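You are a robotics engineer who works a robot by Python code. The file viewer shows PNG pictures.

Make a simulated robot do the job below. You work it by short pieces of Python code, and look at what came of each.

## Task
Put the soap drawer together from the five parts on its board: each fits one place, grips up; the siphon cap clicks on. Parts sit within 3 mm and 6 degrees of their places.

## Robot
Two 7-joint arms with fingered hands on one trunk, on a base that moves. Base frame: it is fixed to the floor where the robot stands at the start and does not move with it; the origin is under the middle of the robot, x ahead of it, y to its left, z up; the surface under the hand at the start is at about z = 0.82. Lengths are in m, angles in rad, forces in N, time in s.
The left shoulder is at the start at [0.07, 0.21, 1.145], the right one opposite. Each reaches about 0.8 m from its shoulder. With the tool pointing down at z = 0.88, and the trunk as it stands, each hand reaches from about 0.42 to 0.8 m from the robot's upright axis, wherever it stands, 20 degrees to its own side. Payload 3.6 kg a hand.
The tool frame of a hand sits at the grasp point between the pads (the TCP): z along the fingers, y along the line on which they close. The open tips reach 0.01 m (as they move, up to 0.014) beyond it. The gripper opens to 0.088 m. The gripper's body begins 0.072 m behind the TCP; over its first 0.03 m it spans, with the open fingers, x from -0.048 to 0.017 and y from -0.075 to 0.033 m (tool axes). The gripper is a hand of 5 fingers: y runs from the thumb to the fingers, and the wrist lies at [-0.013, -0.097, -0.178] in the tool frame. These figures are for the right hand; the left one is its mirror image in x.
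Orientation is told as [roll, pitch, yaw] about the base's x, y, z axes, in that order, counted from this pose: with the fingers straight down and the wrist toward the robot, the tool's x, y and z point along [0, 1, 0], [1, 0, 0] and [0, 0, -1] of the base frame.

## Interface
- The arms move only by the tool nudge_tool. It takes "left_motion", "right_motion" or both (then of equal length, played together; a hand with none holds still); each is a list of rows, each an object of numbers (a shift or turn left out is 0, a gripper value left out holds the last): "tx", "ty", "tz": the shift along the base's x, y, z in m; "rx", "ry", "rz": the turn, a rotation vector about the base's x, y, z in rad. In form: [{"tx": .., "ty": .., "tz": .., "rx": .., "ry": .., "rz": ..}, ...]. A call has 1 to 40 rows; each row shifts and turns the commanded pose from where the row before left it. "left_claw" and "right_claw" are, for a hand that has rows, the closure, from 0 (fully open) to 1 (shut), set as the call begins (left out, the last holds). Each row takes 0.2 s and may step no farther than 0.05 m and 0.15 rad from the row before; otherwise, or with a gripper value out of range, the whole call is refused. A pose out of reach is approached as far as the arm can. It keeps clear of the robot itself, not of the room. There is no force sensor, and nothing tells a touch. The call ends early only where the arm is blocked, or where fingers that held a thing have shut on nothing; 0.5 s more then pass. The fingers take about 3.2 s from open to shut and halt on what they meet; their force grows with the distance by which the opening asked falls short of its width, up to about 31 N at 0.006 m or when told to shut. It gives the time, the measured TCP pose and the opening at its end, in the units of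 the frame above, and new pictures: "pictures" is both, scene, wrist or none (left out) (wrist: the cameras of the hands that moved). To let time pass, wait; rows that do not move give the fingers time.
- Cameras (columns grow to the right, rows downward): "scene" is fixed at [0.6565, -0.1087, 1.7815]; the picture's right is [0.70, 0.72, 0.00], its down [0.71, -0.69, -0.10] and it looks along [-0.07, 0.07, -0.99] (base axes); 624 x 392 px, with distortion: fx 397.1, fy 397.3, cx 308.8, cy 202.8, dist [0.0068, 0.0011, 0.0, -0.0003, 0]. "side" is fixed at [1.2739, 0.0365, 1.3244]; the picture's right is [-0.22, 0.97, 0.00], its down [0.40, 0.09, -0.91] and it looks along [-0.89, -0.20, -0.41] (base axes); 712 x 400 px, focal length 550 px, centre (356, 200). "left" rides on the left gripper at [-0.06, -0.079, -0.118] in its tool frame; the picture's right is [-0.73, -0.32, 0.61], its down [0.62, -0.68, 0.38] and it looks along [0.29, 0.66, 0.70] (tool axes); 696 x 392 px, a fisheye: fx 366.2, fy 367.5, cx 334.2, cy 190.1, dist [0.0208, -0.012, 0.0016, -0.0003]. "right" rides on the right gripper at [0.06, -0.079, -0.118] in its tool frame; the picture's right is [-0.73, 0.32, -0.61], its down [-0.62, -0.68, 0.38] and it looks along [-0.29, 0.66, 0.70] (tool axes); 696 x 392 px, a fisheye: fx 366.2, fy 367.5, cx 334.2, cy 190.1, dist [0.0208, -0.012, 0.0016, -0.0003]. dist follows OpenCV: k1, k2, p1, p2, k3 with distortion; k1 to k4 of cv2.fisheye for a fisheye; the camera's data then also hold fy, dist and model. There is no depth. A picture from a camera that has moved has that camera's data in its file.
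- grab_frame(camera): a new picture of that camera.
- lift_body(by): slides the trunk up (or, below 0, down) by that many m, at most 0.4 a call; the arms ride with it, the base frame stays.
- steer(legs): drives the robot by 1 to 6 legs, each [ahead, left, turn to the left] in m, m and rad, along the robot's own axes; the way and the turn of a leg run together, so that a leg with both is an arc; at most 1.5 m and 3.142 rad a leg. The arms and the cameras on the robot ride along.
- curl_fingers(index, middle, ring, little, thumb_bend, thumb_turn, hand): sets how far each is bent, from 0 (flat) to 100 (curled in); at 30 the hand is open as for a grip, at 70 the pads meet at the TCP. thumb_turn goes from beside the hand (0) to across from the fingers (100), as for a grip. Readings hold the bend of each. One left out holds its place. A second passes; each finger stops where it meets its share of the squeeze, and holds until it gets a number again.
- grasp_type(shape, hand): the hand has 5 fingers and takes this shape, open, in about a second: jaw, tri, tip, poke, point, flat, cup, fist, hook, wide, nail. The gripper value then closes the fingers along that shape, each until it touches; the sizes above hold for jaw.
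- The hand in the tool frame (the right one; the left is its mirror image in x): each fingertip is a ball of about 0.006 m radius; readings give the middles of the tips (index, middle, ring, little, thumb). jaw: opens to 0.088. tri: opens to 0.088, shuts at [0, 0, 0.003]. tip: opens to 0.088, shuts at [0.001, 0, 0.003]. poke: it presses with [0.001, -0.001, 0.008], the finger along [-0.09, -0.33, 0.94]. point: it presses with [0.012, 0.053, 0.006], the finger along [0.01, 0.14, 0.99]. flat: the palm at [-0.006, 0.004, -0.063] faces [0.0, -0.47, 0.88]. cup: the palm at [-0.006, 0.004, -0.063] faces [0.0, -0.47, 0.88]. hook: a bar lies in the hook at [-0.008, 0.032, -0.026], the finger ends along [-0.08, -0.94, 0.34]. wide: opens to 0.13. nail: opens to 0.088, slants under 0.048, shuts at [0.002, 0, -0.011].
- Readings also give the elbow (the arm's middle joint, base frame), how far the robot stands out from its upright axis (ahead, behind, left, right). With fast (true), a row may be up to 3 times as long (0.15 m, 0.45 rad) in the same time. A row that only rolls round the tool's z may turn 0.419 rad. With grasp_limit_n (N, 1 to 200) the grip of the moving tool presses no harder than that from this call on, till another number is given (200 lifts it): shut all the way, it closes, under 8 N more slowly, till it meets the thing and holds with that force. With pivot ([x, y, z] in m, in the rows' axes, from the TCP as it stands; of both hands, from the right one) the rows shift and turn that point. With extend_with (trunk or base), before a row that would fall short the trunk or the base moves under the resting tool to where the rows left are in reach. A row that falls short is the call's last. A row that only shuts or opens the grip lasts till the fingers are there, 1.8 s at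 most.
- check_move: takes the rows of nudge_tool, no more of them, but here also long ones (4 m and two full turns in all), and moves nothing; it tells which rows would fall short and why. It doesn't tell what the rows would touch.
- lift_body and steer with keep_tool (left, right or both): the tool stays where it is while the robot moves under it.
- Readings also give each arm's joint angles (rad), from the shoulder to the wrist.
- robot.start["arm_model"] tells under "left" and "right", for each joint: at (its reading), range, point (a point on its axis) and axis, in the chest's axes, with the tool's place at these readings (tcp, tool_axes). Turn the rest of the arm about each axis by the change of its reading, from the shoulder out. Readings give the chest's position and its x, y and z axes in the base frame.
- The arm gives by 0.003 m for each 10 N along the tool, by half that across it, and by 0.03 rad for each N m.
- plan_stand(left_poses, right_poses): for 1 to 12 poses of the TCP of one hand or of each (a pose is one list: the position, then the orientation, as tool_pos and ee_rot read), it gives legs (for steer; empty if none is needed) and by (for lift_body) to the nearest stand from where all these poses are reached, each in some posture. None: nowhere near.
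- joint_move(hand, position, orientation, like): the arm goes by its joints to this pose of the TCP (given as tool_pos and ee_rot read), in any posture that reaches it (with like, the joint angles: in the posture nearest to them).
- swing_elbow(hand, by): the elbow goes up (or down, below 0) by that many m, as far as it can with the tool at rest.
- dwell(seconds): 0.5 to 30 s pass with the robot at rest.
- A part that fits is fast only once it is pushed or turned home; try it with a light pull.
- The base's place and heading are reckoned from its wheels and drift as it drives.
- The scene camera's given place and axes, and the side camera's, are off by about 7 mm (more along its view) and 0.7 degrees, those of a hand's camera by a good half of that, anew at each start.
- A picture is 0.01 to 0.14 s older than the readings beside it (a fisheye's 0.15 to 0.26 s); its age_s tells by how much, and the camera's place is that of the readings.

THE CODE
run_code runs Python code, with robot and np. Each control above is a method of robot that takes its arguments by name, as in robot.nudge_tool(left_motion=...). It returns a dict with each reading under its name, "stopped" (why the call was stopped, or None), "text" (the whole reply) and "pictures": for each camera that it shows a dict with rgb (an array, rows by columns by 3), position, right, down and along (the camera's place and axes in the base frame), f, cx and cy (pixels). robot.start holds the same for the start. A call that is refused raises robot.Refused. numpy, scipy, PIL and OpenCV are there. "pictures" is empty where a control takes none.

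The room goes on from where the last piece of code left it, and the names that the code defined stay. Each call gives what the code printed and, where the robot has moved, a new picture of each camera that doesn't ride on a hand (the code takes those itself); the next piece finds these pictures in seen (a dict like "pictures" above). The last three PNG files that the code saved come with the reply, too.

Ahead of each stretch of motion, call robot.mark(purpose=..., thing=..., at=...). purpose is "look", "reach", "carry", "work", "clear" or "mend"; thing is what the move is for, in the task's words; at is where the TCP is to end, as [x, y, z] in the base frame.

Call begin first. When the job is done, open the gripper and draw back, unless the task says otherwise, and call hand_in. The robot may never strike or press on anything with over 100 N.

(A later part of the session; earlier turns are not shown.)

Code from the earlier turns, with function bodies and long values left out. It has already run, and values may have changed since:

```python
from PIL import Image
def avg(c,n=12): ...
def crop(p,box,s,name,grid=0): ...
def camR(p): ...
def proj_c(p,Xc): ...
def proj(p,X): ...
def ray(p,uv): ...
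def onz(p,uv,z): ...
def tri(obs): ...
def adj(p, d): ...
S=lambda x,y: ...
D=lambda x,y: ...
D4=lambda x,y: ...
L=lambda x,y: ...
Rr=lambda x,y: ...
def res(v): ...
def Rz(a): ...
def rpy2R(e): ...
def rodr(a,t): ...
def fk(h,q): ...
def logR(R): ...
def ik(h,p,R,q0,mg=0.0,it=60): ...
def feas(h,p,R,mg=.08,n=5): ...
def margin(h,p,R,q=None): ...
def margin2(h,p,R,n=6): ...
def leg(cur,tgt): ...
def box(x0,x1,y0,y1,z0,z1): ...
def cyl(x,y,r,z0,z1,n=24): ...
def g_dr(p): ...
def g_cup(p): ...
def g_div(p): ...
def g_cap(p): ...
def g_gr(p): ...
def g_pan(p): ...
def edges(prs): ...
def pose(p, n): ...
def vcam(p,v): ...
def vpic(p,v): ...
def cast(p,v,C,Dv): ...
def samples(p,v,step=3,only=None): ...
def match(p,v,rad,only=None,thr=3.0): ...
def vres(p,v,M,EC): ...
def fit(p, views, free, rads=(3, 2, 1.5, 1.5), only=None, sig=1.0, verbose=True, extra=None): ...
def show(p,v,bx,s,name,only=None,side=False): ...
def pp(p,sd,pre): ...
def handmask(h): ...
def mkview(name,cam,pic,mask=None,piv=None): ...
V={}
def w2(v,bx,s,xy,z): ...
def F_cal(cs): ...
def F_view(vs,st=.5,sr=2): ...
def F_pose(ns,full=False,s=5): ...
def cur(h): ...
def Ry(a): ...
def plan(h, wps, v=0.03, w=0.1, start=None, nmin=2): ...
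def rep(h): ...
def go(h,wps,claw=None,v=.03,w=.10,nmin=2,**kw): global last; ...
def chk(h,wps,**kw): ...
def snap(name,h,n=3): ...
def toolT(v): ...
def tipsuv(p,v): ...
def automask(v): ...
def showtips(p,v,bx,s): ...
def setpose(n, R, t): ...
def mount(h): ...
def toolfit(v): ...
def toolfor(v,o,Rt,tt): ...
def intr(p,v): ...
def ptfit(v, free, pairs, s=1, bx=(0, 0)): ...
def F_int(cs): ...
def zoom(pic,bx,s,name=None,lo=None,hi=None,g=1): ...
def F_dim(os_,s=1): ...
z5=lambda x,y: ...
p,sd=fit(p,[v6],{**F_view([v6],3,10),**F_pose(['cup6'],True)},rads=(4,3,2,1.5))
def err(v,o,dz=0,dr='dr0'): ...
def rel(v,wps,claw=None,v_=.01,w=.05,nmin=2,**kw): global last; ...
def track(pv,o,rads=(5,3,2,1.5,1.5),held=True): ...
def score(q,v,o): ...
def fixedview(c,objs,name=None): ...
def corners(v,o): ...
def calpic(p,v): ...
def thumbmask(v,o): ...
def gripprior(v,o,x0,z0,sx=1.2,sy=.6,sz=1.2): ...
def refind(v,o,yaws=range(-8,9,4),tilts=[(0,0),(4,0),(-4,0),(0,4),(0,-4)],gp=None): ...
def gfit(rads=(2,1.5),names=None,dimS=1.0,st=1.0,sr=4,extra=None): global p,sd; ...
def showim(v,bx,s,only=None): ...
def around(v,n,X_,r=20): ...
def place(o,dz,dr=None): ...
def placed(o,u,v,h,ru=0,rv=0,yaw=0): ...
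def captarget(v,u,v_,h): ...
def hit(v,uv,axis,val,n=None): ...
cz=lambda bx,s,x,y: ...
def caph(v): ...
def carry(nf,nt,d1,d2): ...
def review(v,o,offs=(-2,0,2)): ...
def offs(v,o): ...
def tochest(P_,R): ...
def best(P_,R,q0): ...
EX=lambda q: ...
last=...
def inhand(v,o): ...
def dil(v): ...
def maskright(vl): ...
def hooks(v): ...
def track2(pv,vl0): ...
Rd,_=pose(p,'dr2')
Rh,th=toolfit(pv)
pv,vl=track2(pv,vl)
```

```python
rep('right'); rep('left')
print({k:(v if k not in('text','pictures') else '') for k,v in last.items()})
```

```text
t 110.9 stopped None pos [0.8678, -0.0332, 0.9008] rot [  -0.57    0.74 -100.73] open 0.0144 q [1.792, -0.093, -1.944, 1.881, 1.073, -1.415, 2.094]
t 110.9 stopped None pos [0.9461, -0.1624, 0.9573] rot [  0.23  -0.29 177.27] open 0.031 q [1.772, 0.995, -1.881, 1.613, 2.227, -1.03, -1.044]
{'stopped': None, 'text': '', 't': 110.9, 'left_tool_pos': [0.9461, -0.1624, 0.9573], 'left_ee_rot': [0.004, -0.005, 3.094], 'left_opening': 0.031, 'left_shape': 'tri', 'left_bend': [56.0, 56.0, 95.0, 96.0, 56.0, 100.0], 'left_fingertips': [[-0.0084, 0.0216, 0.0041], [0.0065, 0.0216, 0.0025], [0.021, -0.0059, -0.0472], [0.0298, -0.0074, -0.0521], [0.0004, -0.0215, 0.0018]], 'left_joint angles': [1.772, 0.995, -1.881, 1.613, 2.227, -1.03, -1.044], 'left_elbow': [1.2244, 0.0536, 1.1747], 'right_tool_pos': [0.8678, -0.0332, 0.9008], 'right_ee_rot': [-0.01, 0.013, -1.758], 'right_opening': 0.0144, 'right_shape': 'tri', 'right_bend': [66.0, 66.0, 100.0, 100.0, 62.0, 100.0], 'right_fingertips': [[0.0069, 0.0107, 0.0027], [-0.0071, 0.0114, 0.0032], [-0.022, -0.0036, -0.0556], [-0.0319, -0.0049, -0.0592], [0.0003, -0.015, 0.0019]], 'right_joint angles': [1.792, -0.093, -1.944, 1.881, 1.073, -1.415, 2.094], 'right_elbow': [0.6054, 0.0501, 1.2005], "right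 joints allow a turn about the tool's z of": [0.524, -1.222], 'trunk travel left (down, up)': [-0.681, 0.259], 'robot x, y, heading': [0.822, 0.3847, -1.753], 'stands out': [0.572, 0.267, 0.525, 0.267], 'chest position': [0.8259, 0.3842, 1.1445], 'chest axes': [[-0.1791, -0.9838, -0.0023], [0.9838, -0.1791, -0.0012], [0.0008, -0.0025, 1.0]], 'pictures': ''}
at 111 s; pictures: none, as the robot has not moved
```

```python
Rh,th=toolfit(pv)
robot.mark(purpose='work',thing='front panel',at=[0.8678,-0.0332,0.898])
rel(pv,[(th+[0,0,-.003],None)],v_=.0015); pv,vl=track2(pv,vl)
```

```text
t 111.8 stopped None pos [0.8667, -0.0332, 0.8986] rot [  -0.52    0.74 -100.73] open 0.015 q [1.789, -0.093, -1.948, 1.876, 1.07, -1.412, 2.093]
r54:889/0.28
v.r54.0=-0.06(0.15) v.r54.1=-0.34(0.32) v.r54.2=0.61(0.34) v.r54.3=-1.32(1.77) v.r54.4=-1.85(1.83) v.r54.5=-0.13(1.11)
pan54:x=865.26(0.17) pan54:y=-40.29(0.33) pan54:z=842.45(0.40) pan54:rx=-1.73(0.14) pan54:ry=0.10(0.18) pan54:yaw=-10.59(0.11)
pan off its place (drawer axes): mm [0.21 0.11 9.4 ] deg [-1.72 -0.22 -0.03]
l54:913/0.22 r54:905/0.28
score 513.2946709031336
pan off its place (drawer axes): mm [ 0.19 -0.33  8.67] deg [-1.41 -0.01 -0.09]
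r54 top in tool [ -0.2  -2.9 -10.4] up axis [-0.006 -0.035 -0.999] x axis deg -0.0 [  6.8   9.5   3.1  -7.3  10.    2.    0.3 -15.    1.9] [66.0, 67.0, 100.0, 100.0, 61.0, 100.0]
hook -1 side gap 1.58  v off -0.35  over flange -44.64
hook 1 side gap 1.96  v off -0.62  over flange -44.61
at 112 s; pictures: scene, side, b.png, a.png
```

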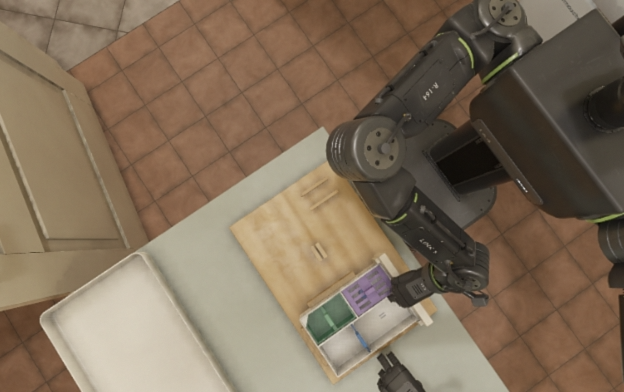

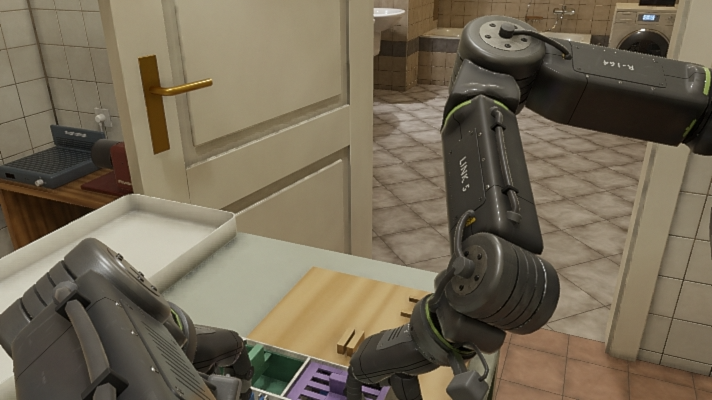

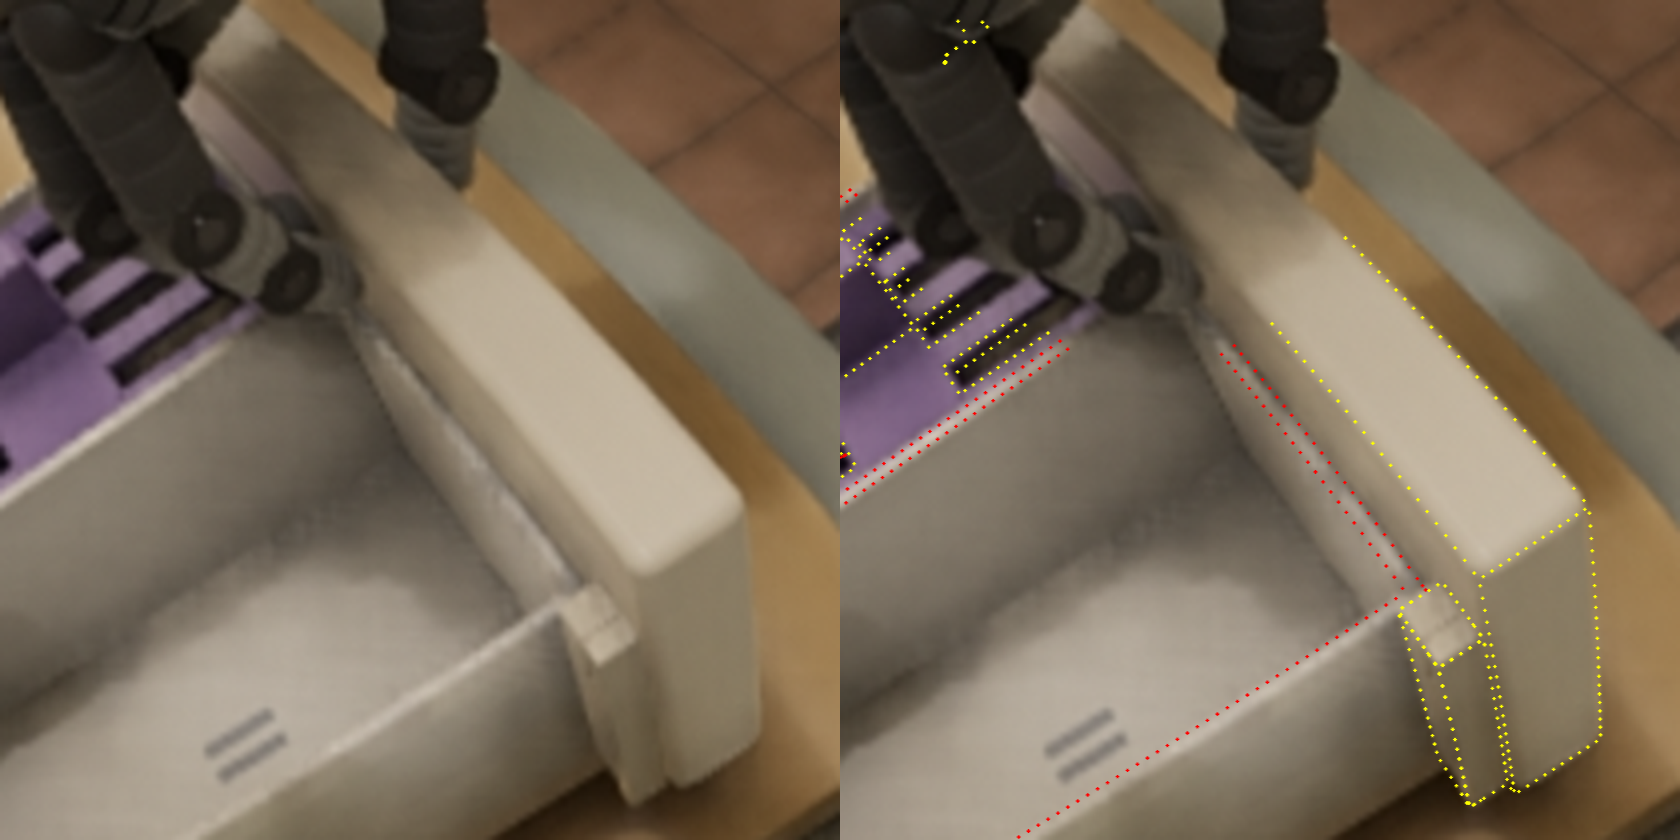

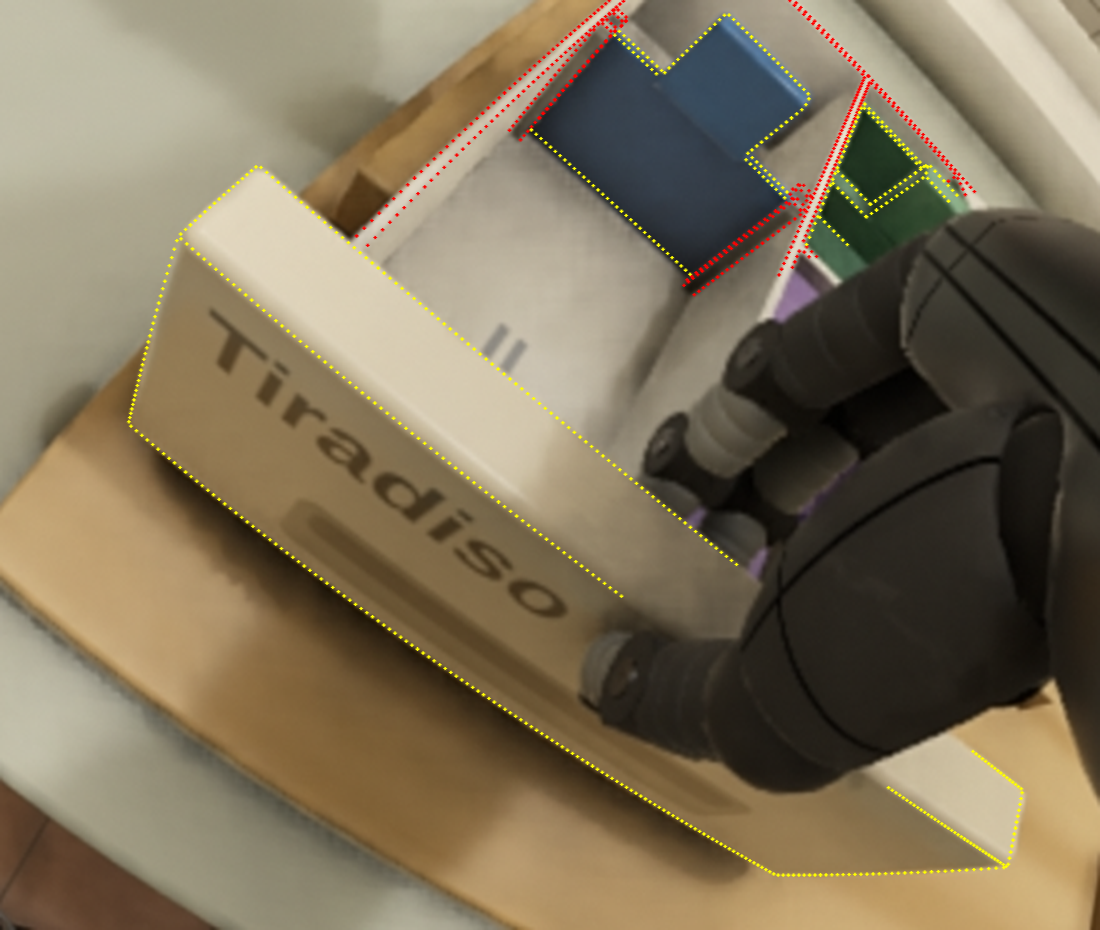

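```python
print({k:round(x,2) for k,x in p.items() if k.startswith('pan.') or k.startswith('gr.') or k.startswith('dr.')})
robot.mark(purpose='clear',thing='front panel',at=[0.8667,-0.0332,0.94])
last=robot.nudge_tool(right_motion=[{'tz':.002},{},{},{'tz':.004},{'tz':.010},{'tz':.014},{'tz':.012}],right_claw=.6); rep('right')
old=pv['objs']['pan']; R_,t_=pose(p,old); setpose('panF',R_,t_)
v=snap('r55','right'); automask(v); v['objs']=dict(pv['objs']); v['objs']['pan']='panF'
w=snap('l55','left'); automask(w); w['objs']=dict(v['objs']); maskright(w)
q,_=fit(p,[v,w],F_view([v,w],1.2,4),rads=(7,5,3,2,1.5),only=['dr','gr','cup','div'],verbose=False); p.update(q)
q,_=fit(p,[v,w],F_pose(['panF'],True,2.5),rads=(7,4,2.5,1.5),only=['pan'],verbose=False); p.update(q)
q,_=fit(p,[v,w],{**F_view([v,w],1.2,4),**F_pose(['panF'],True)},rads=(2,1.5)); p.update(q)
err(v,'pan',dr='dr2'); hooks(v)
show(p,w,(400,0,610,210),4,'b.png',side=True); show(p,v,(60,20,500,392),2.5,'a.png')
```

```text
{'dr.W': np.float64(149.54), 'dr.L': np.float64(219.28), 'dr.H': np.float64(53.35), 'dr.t': np.float64(2.59), 'dr.m': np.float64(71.16), 'dr.c': np.float64(109.48), 'dr.f': np.float64(6.9), 'dr.ft': np.float64(2.32), 'dr.ch': np.float64(19.97), 'dr.sv': np.float64(89.45), 'dr.sg': np.float64(4.66), 'dr.rw': np.float64(2.93), 'dr.rd': np.float64(4.34), 'dr.rh': np.float64(51.68), 'dr.fl': np.float64(2.5), 'dr.tu': np.float64(36.23), 'dr.tv': np.float64(149.56), 'dr.tr': np.float64(3.73), 'dr.th': np.float64(35.02), 'gr.L': np.float64(103.25), 'gr.W': np.float64(65.07), 'gr.H': np.float64(3.12), 'gr.tw': np.float64(22.9), 'gr.tt': np.float64(8.83), 'gr.th': np.float64(23.52), 'pan.a': np.float64(89.15), 'pan.T': np.float64(17.21), 'pan.H': np.float64(68.19), 'pan.ho': np.float64(86.95), 'pan.hi': np.float64(83.44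), 'pan.hl': np.float64(76.4), 'pan.hd': np.float64(7.45), 'pan.hg': np.float64(4.63), 'pan.hh': np.float64(49.32), 'dr.w0': np.float64(-13.9), 'dr.w1': np.float64(-1.11), 'dr.w2': np.float64(29.9), 'dr.w3': np.float64(158.97), 'dr.w4': np.float64(19.03), 'dr.s0': np.float64(26.11), 'dr.s1': np.float64(123.97), 'dr.s2': np.float64(220.21), 'dr.s3': np.float64(233.58), 'dr.s4': np.float64(4.2), 'dr.ld': np.float64(4.1), 'dr.l0': np.float64(2.93), 'dr.l1': np.float64(14.42), 'dr.lh': np.float64(45.39), 'dr.kr': np.float64(8.92), 'dr.kh': np.float64(5.44), 'dr.tr2': np.float64(4.1), 'gr.x0': np.float64(11.63), 'gr.x1': np.float64(40.28), 'gr.bw': np.float64(6.47)}
t 113.9 stopped None pos [0.8675, -0.0344, 0.9365] rot [  -0.57    0.86 -100.73] open 0.0351 q [1.881, -0.075, -1.895, 1.894, 1.169, -1.415, 2.056]
r55:943/0.23 l55:1084/0.22
pan off its place (drawer axes): mm [ 0.16 -0.25  9.17] deg [-1.12  0.08 -0.08]
hook -1 side gap 1.61  v off -0.29  over flange -44.01
hook 1 side gap 1.92  v off -0.53  over flange -44.25
at 114 s; pictures: scene, side, b.png, a.png
```

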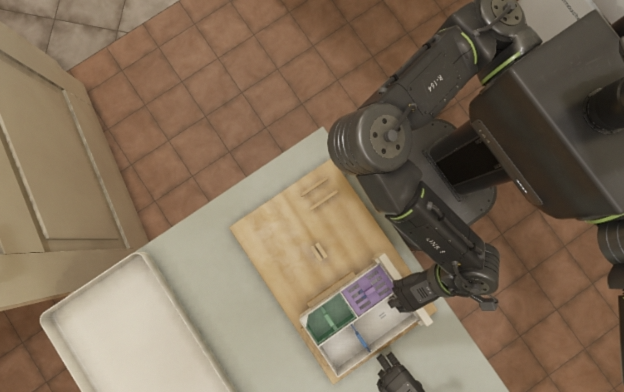

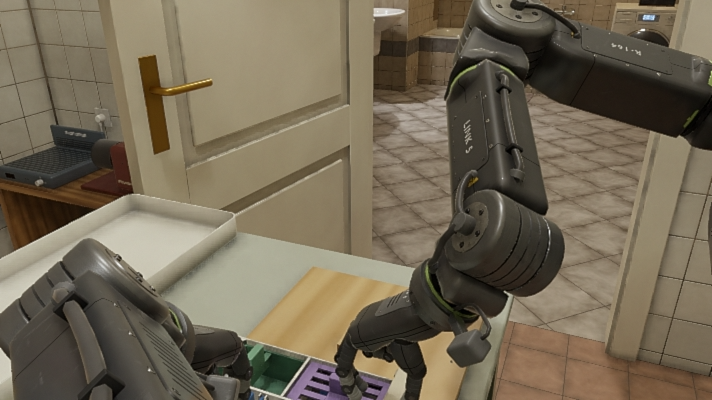

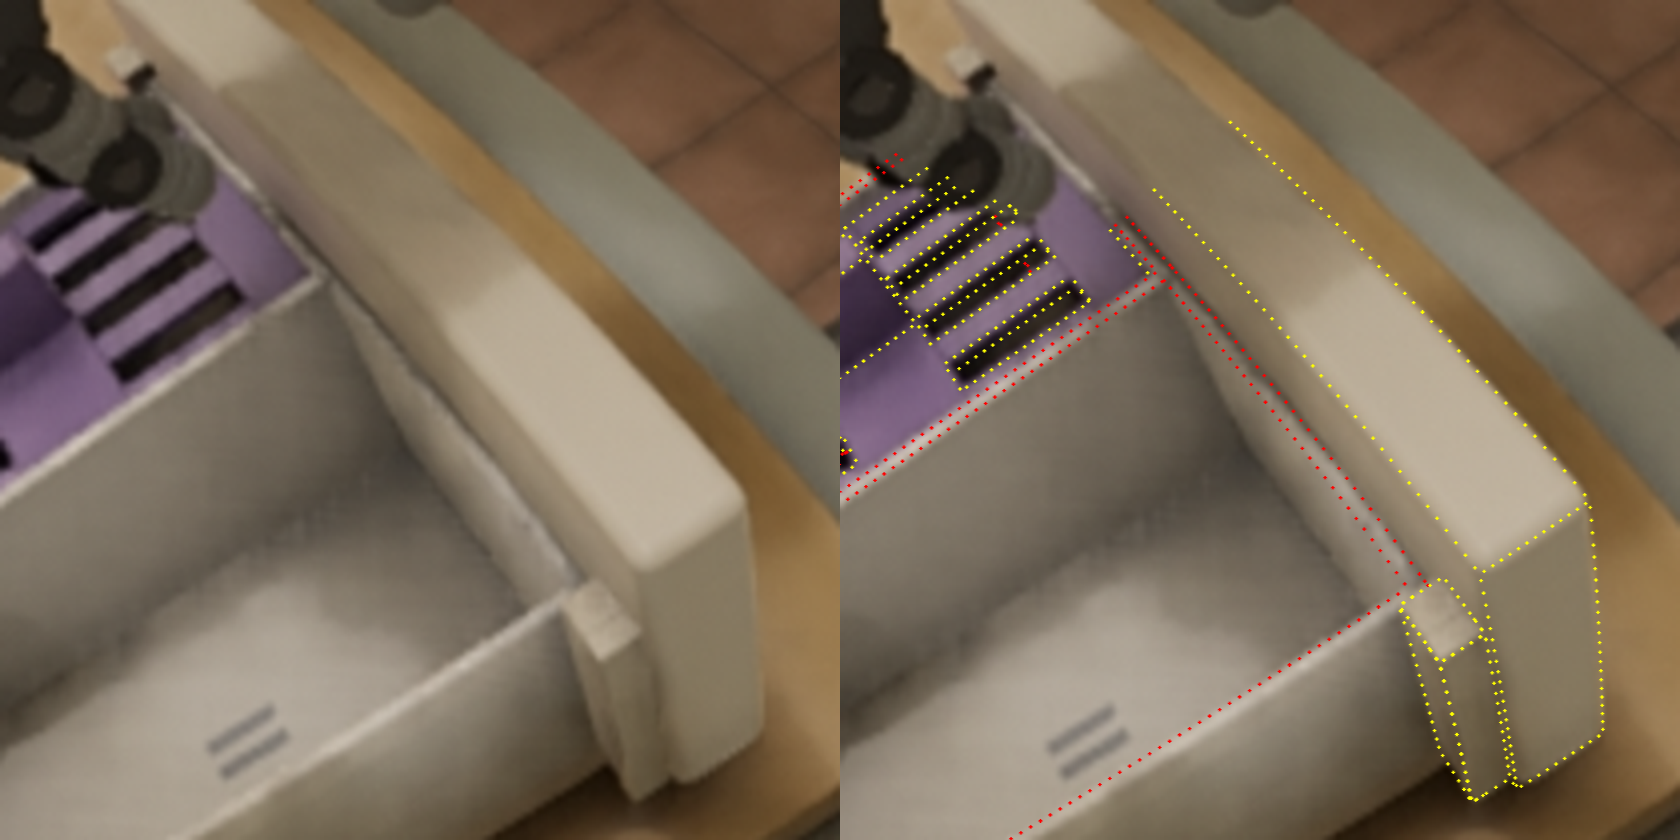

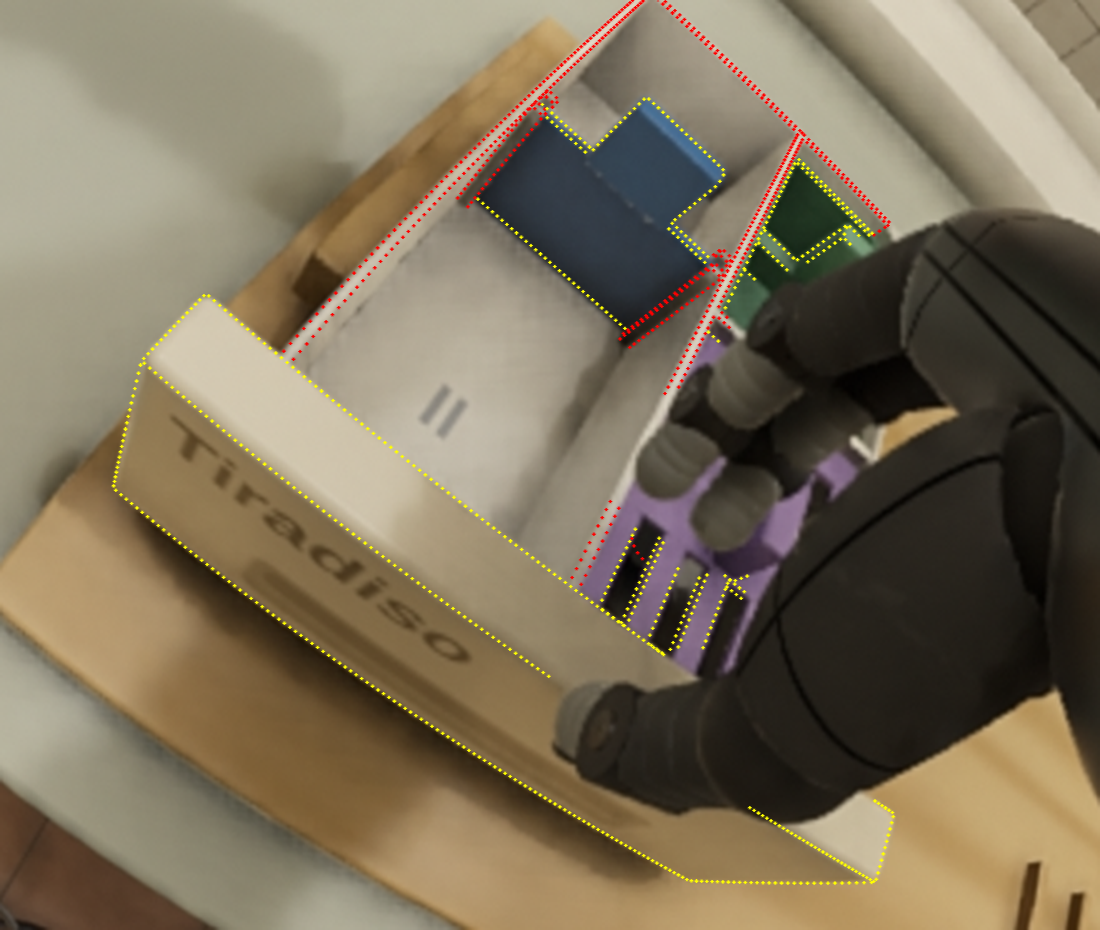

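```python
pl=avg('left',8)
a=zoom(pl,(520,130,600,210),10); b=zoom(pl,(410,0,460,50),16)
Image.fromarray(np.hstack([a,b])).save('a.png')
print([ (k,V[k]['cam'],V[k].get('objs',{}).get('pan')) for k in V])
```

```text
[('scene0', 'scene', 'pan0'), ('side0', 'side', 'pan0'), ('left0', 'left', 'pan0'), ('right0', 'right', 'pan0'), ('left1', 'left', 'pan0'), ('right1', 'right', 'pan0'), ('left2', 'left', 'pan0'), ('right2', 'right', 'pan0'), ('l3', 'left', 'pan0'), ('l4', 'left', 'pan0'), ('l5', 'left', 'pan0'), ('l6', 'left', 'pan0'), ('l7', 'left', 'pan0'), ('l8', 'left', 'pan0'), ('l9', 'left', 'pan0'), ('l10', 'left', 'pan0'), ('l11', 'left', 'pan0'), ('l12', 'left', 'pan0'), ('l13', 'left', 'pan0'), ('l14', 'left', 'pan0'), ('l15', 'left', 'pan0'), ('l16', 'left', 'pan0'), ('l17', 'left', 'pan0'), ('l18', 'left', 'pan0'), ('l19', 'left', 'pan0'), ('l20', 'left', 'pan0'), ('l21', 'left', 'pan0'), ('l22', 'left', 'pan0'), ('sc22', 'scene', 'pan0'), ('l23', 'left', 'pan0'), ('l24', 'left', 'pan0'), ('l25', 'left', 'pan0'), ('l26', 'left', 'pan0'), ('l27', 'left', 'pan0'), ('l28', 'left', 'pan0'), ('l29', 'left', 'pan0'), ('sd29', 'side', 'pan0'), ('l30', 'left', 'pan0'), ('l31', 'left', 'pan0'), ('l32', 'left', 'pan0'), ('l33', 'left', 'pan0'), ('l34', 'left', 'pan0'), ('l35', 'left', 'pan0'), ('l36', 'left', 'pan0'), ('l37', 'left', 'pan0'), ('l38', 'left', 'pan0'), ('l39', 'left', 'pan0'), ('l40', 'left', 'pan0'), ('l41', 'left', 'pan0'), ('l42', 'left', 'pan0'), ('l43', 'left', 'pan0'), ('l44', 'left', 'pan0'), ('l45', 'left', 'pan0'), ('l46', 'left', 'pan0'), ('r46', 'right', 'pan0'), ('r47', 'right', 'pan0'), ('r48', 'right', 'pan48'), ('sd48', 'side', 'pan48'), ('r49', 'right', 'pan49'), ('l49', 'left', 'pan49'), ('r50', 'right', 'pan50'), ('l50', 'left', 'pan50'),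 ('r51', 'right', 'pan51'), ('l51', 'left', 'pan51'), ('r52', 'right', 'pan52'), ('l52', 'left', 'pan52'), ('r53', 'right', 'pan53'), ('l53', 'left', 'pan53'), ('r54', 'right', 'pan54'), ('l54', 'left', 'pan54'), ('r55', 'right', 'panF'), ('l55', 'left', 'panF')]
at 114 s; pictures: a.png
```

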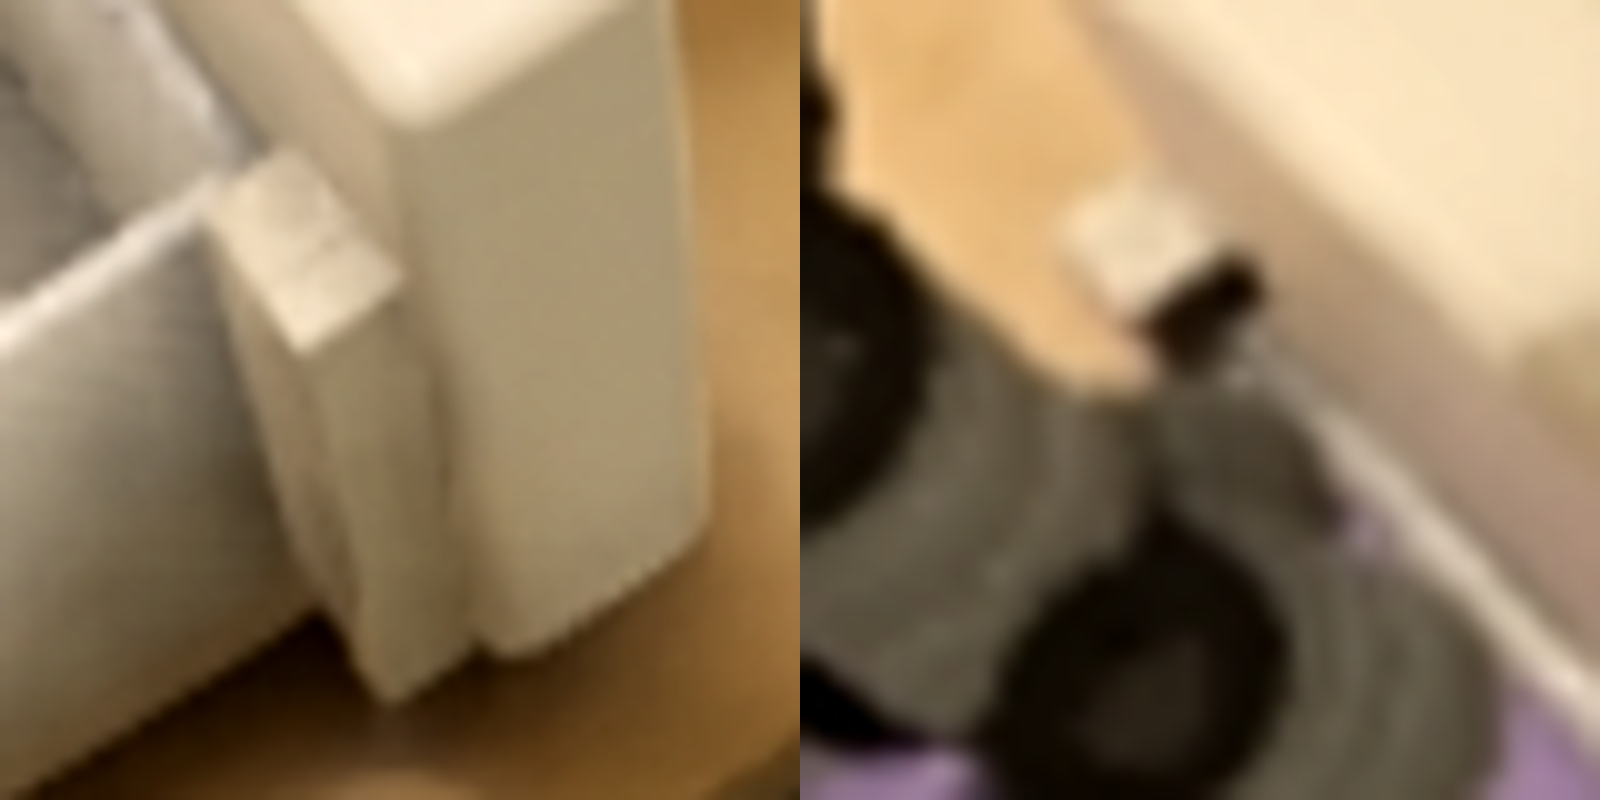

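```python
pr,Rr=cur('right'); pl_,Rl=cur('left')
rr=plan('right',[(pr+[-.01,.005,.04],None),([0.79,0.01,1.02],Ry(-88))],nmin=9)
ll=plan('left',[(pl_+[.015,.003,.03],None),([1.04,-0.13,1.02],Ry(-165))],nmin=9)
print(len(rr),len(ll)); print(robot.check_move(right_motion=rr,left_motion=ll)['text'])
```

```text
9 9
every row is in reach
left fingertips at the last pose, as now bent (base frame): [[1.012, -0.127, 1.017], [1.016, -0.141, 1.018], [1.046, -0.148, 1.068], [1.049, -0.156, 1.073], [1.056, -0.123, 1.019]]
right fingertips at the last pose, as now bent (base frame): [[0.797, -0.012, 1.017], [0.783, -0.012, 1.017], [0.768, 0.016, 1.067], [0.758, 0.017, 1.072], [0.788, 0.035, 1.018]]
at 114 s; pictures: scene, side
```

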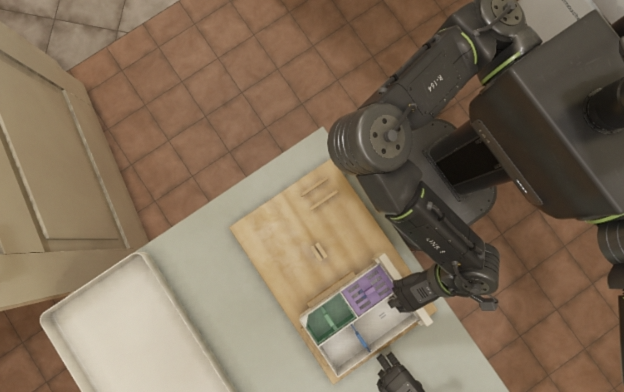

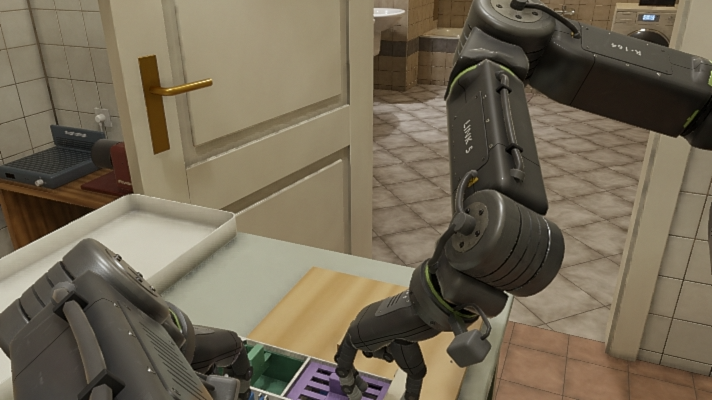

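```python
robot.mark(purpose='clear',thing='soap drawer',at=[0.79,0.01,1.02])
last=robot.nudge_tool(right_motion=rr,left_motion=ll,right_claw=0,left_claw=0); rep('right'); rep('left')
v2=snap('r56','right'); automask(v2); v2['objs']=dict(v['objs'])
w2=snap('l56','left'); automask(w2); w2['objs']=dict(v['objs']); maskright(w2)
sc=fixedview('scene',v['objs'],'sc56')
vs=[v2,w2,sc]
q,_=fit(p,[v2,w2],F_view([v2,w2],1.2,4),rads=(9,7,5,3,2,1.5),only=['dr','gr','cup','div','pan'],verbose=False); p.update(q)
q,_=fit(p,vs,F_view(vs,1.2,4),rads=(3,2,1.5),only=['dr','gr','cup','div','pan'],verbose=False); p.update(q)
names=[v2['objs'][o] for o in('cup','div','gr','pan')]
q,_=fit(p,vs,{**F_view(vs,1.2,4),**F_pose(names,True)},rads=(2,1.5),only=['dr','gr','cup','div','pan']); p.update(q)
for o in('cup','div','gr','pan'): err(v2,o,dr='dr2')
zoom(avg('scene',6),(295,250,445,385),7,'a.png')
Image.fromarray(np.vstack([zoom(avg('left',3),(0,0,696,392),1.8),zoom(avg('right',3),(0,0,696,392),1.8)])).save('b.png')
show(p,w2,(200,0,600,330),3,'c.png')
```

```text
t 117.0 stopped None pos [0.789, 0.0118, 1.0198] rot [  0.06   0.06 -87.89] open 0.086 q [2.265, 0.255, -1.932, 2.288, 1.316, -1.157, 1.904]
t 117.0 stopped None pos [1.0359, -0.1278, 1.0216] rot [   0.06   -0.34 -165.3 ] open 0.0873 q [2.0, 1.326, -1.901, 1.824, 2.108, -1.119, -0.737]
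r56:1481/0.23 l56:1048/0.26 sc56:716/0.28
cup off its place (drawer axes): mm [-0.57  0.    4.33] deg [-0.23 -0.18 -0.02]
div off its place (drawer axes): mm [1.15 0.43 4.92] deg [ 1.14 -1.13  0.93]
gr off its place (drawer axes): mm [-0.43  0.59 45.29] deg [-0.17 -0.01 -0.01]
pan off its place (drawer axes): mm [ 0.35 -0.92  8.63] deg [-0.88 -0.2   0.02]
at 117 s; pictures: scene, side, a.png, b.png, c.png
```

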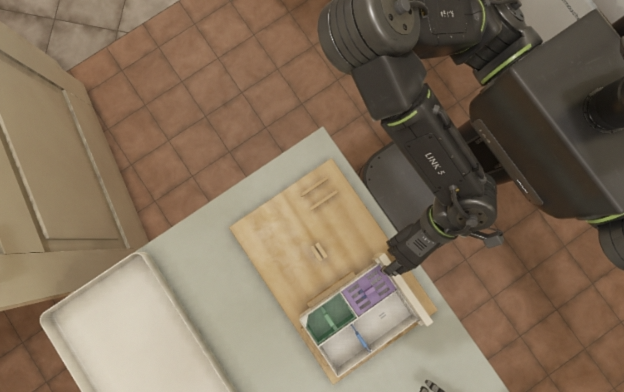

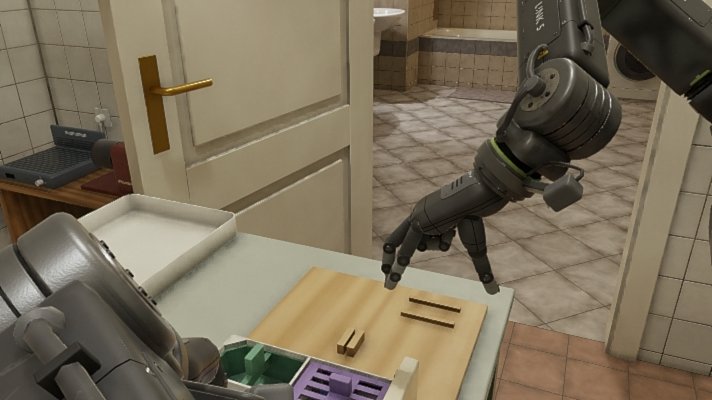

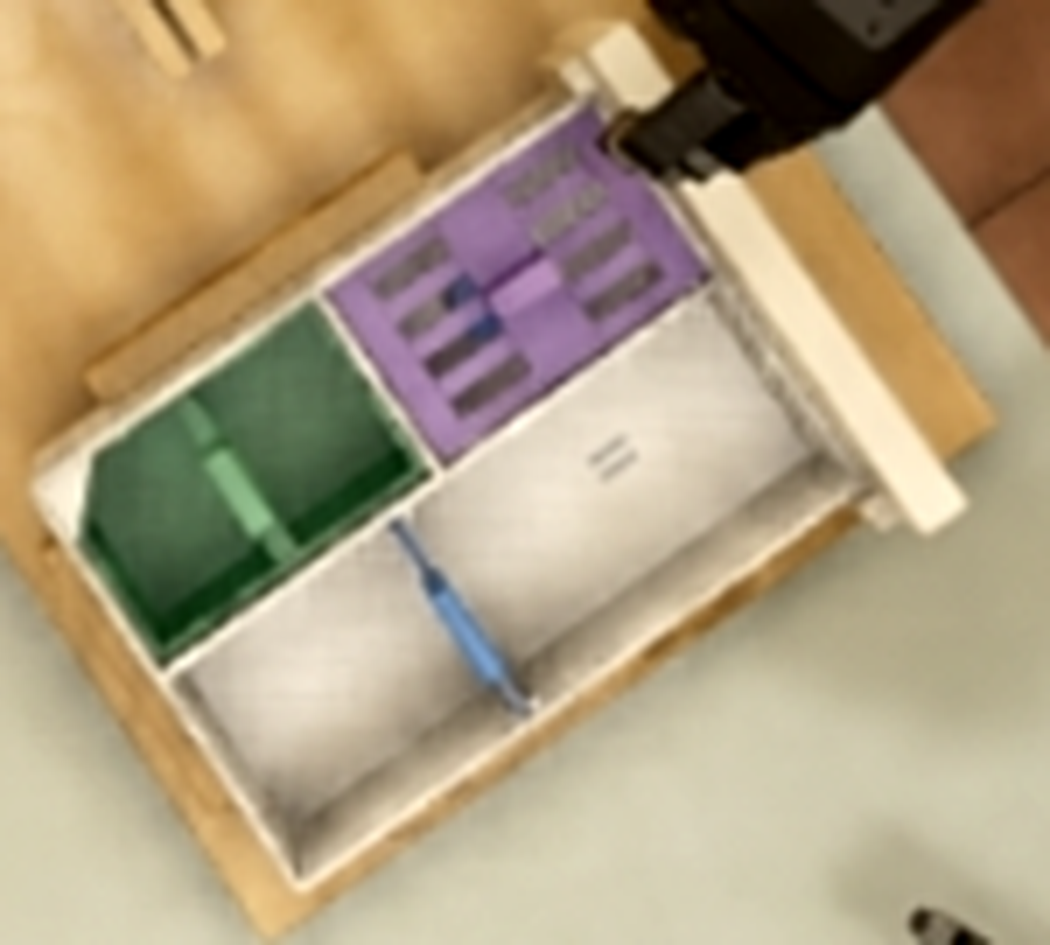

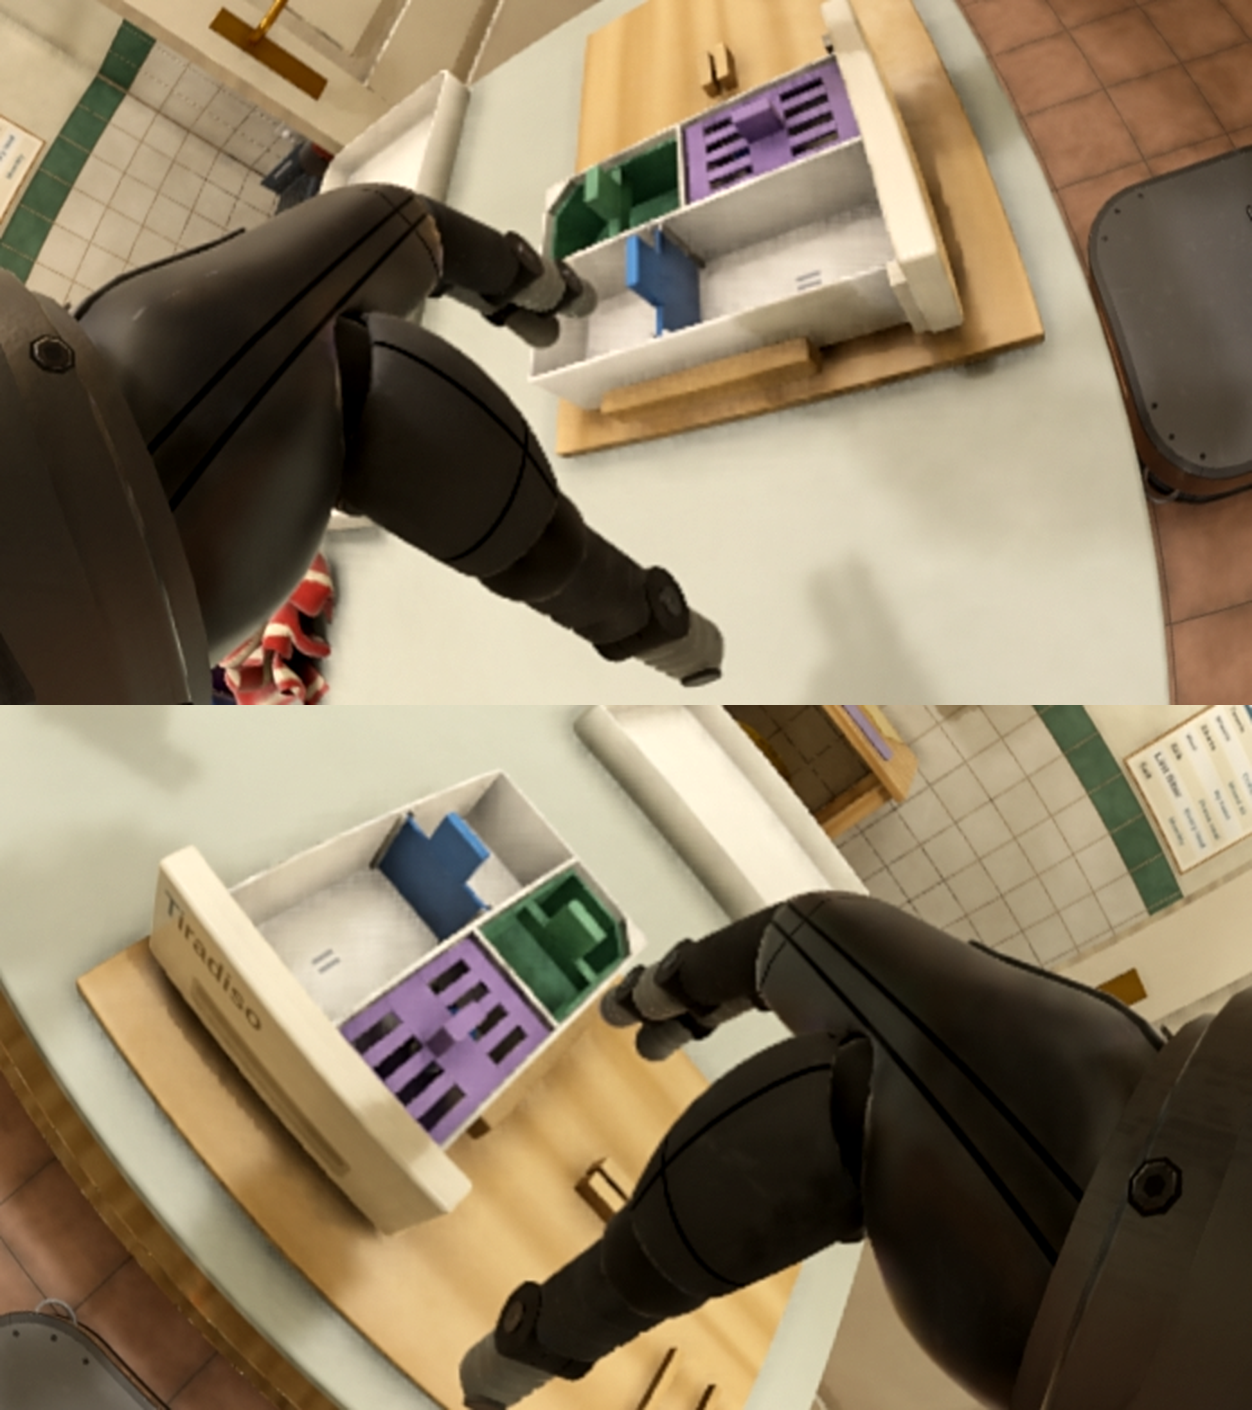

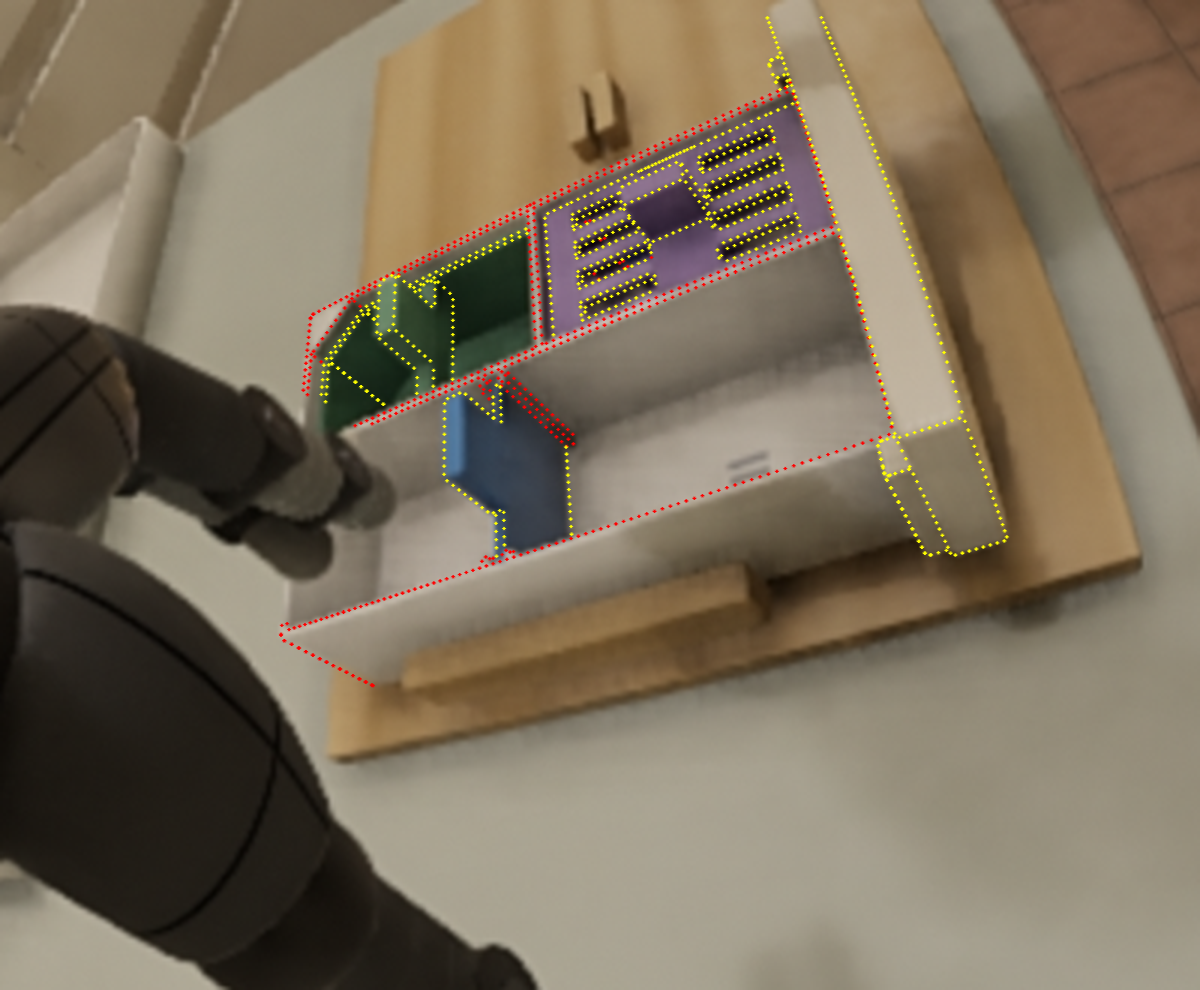

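Request:
hand_in()

```text
Handed in.
```

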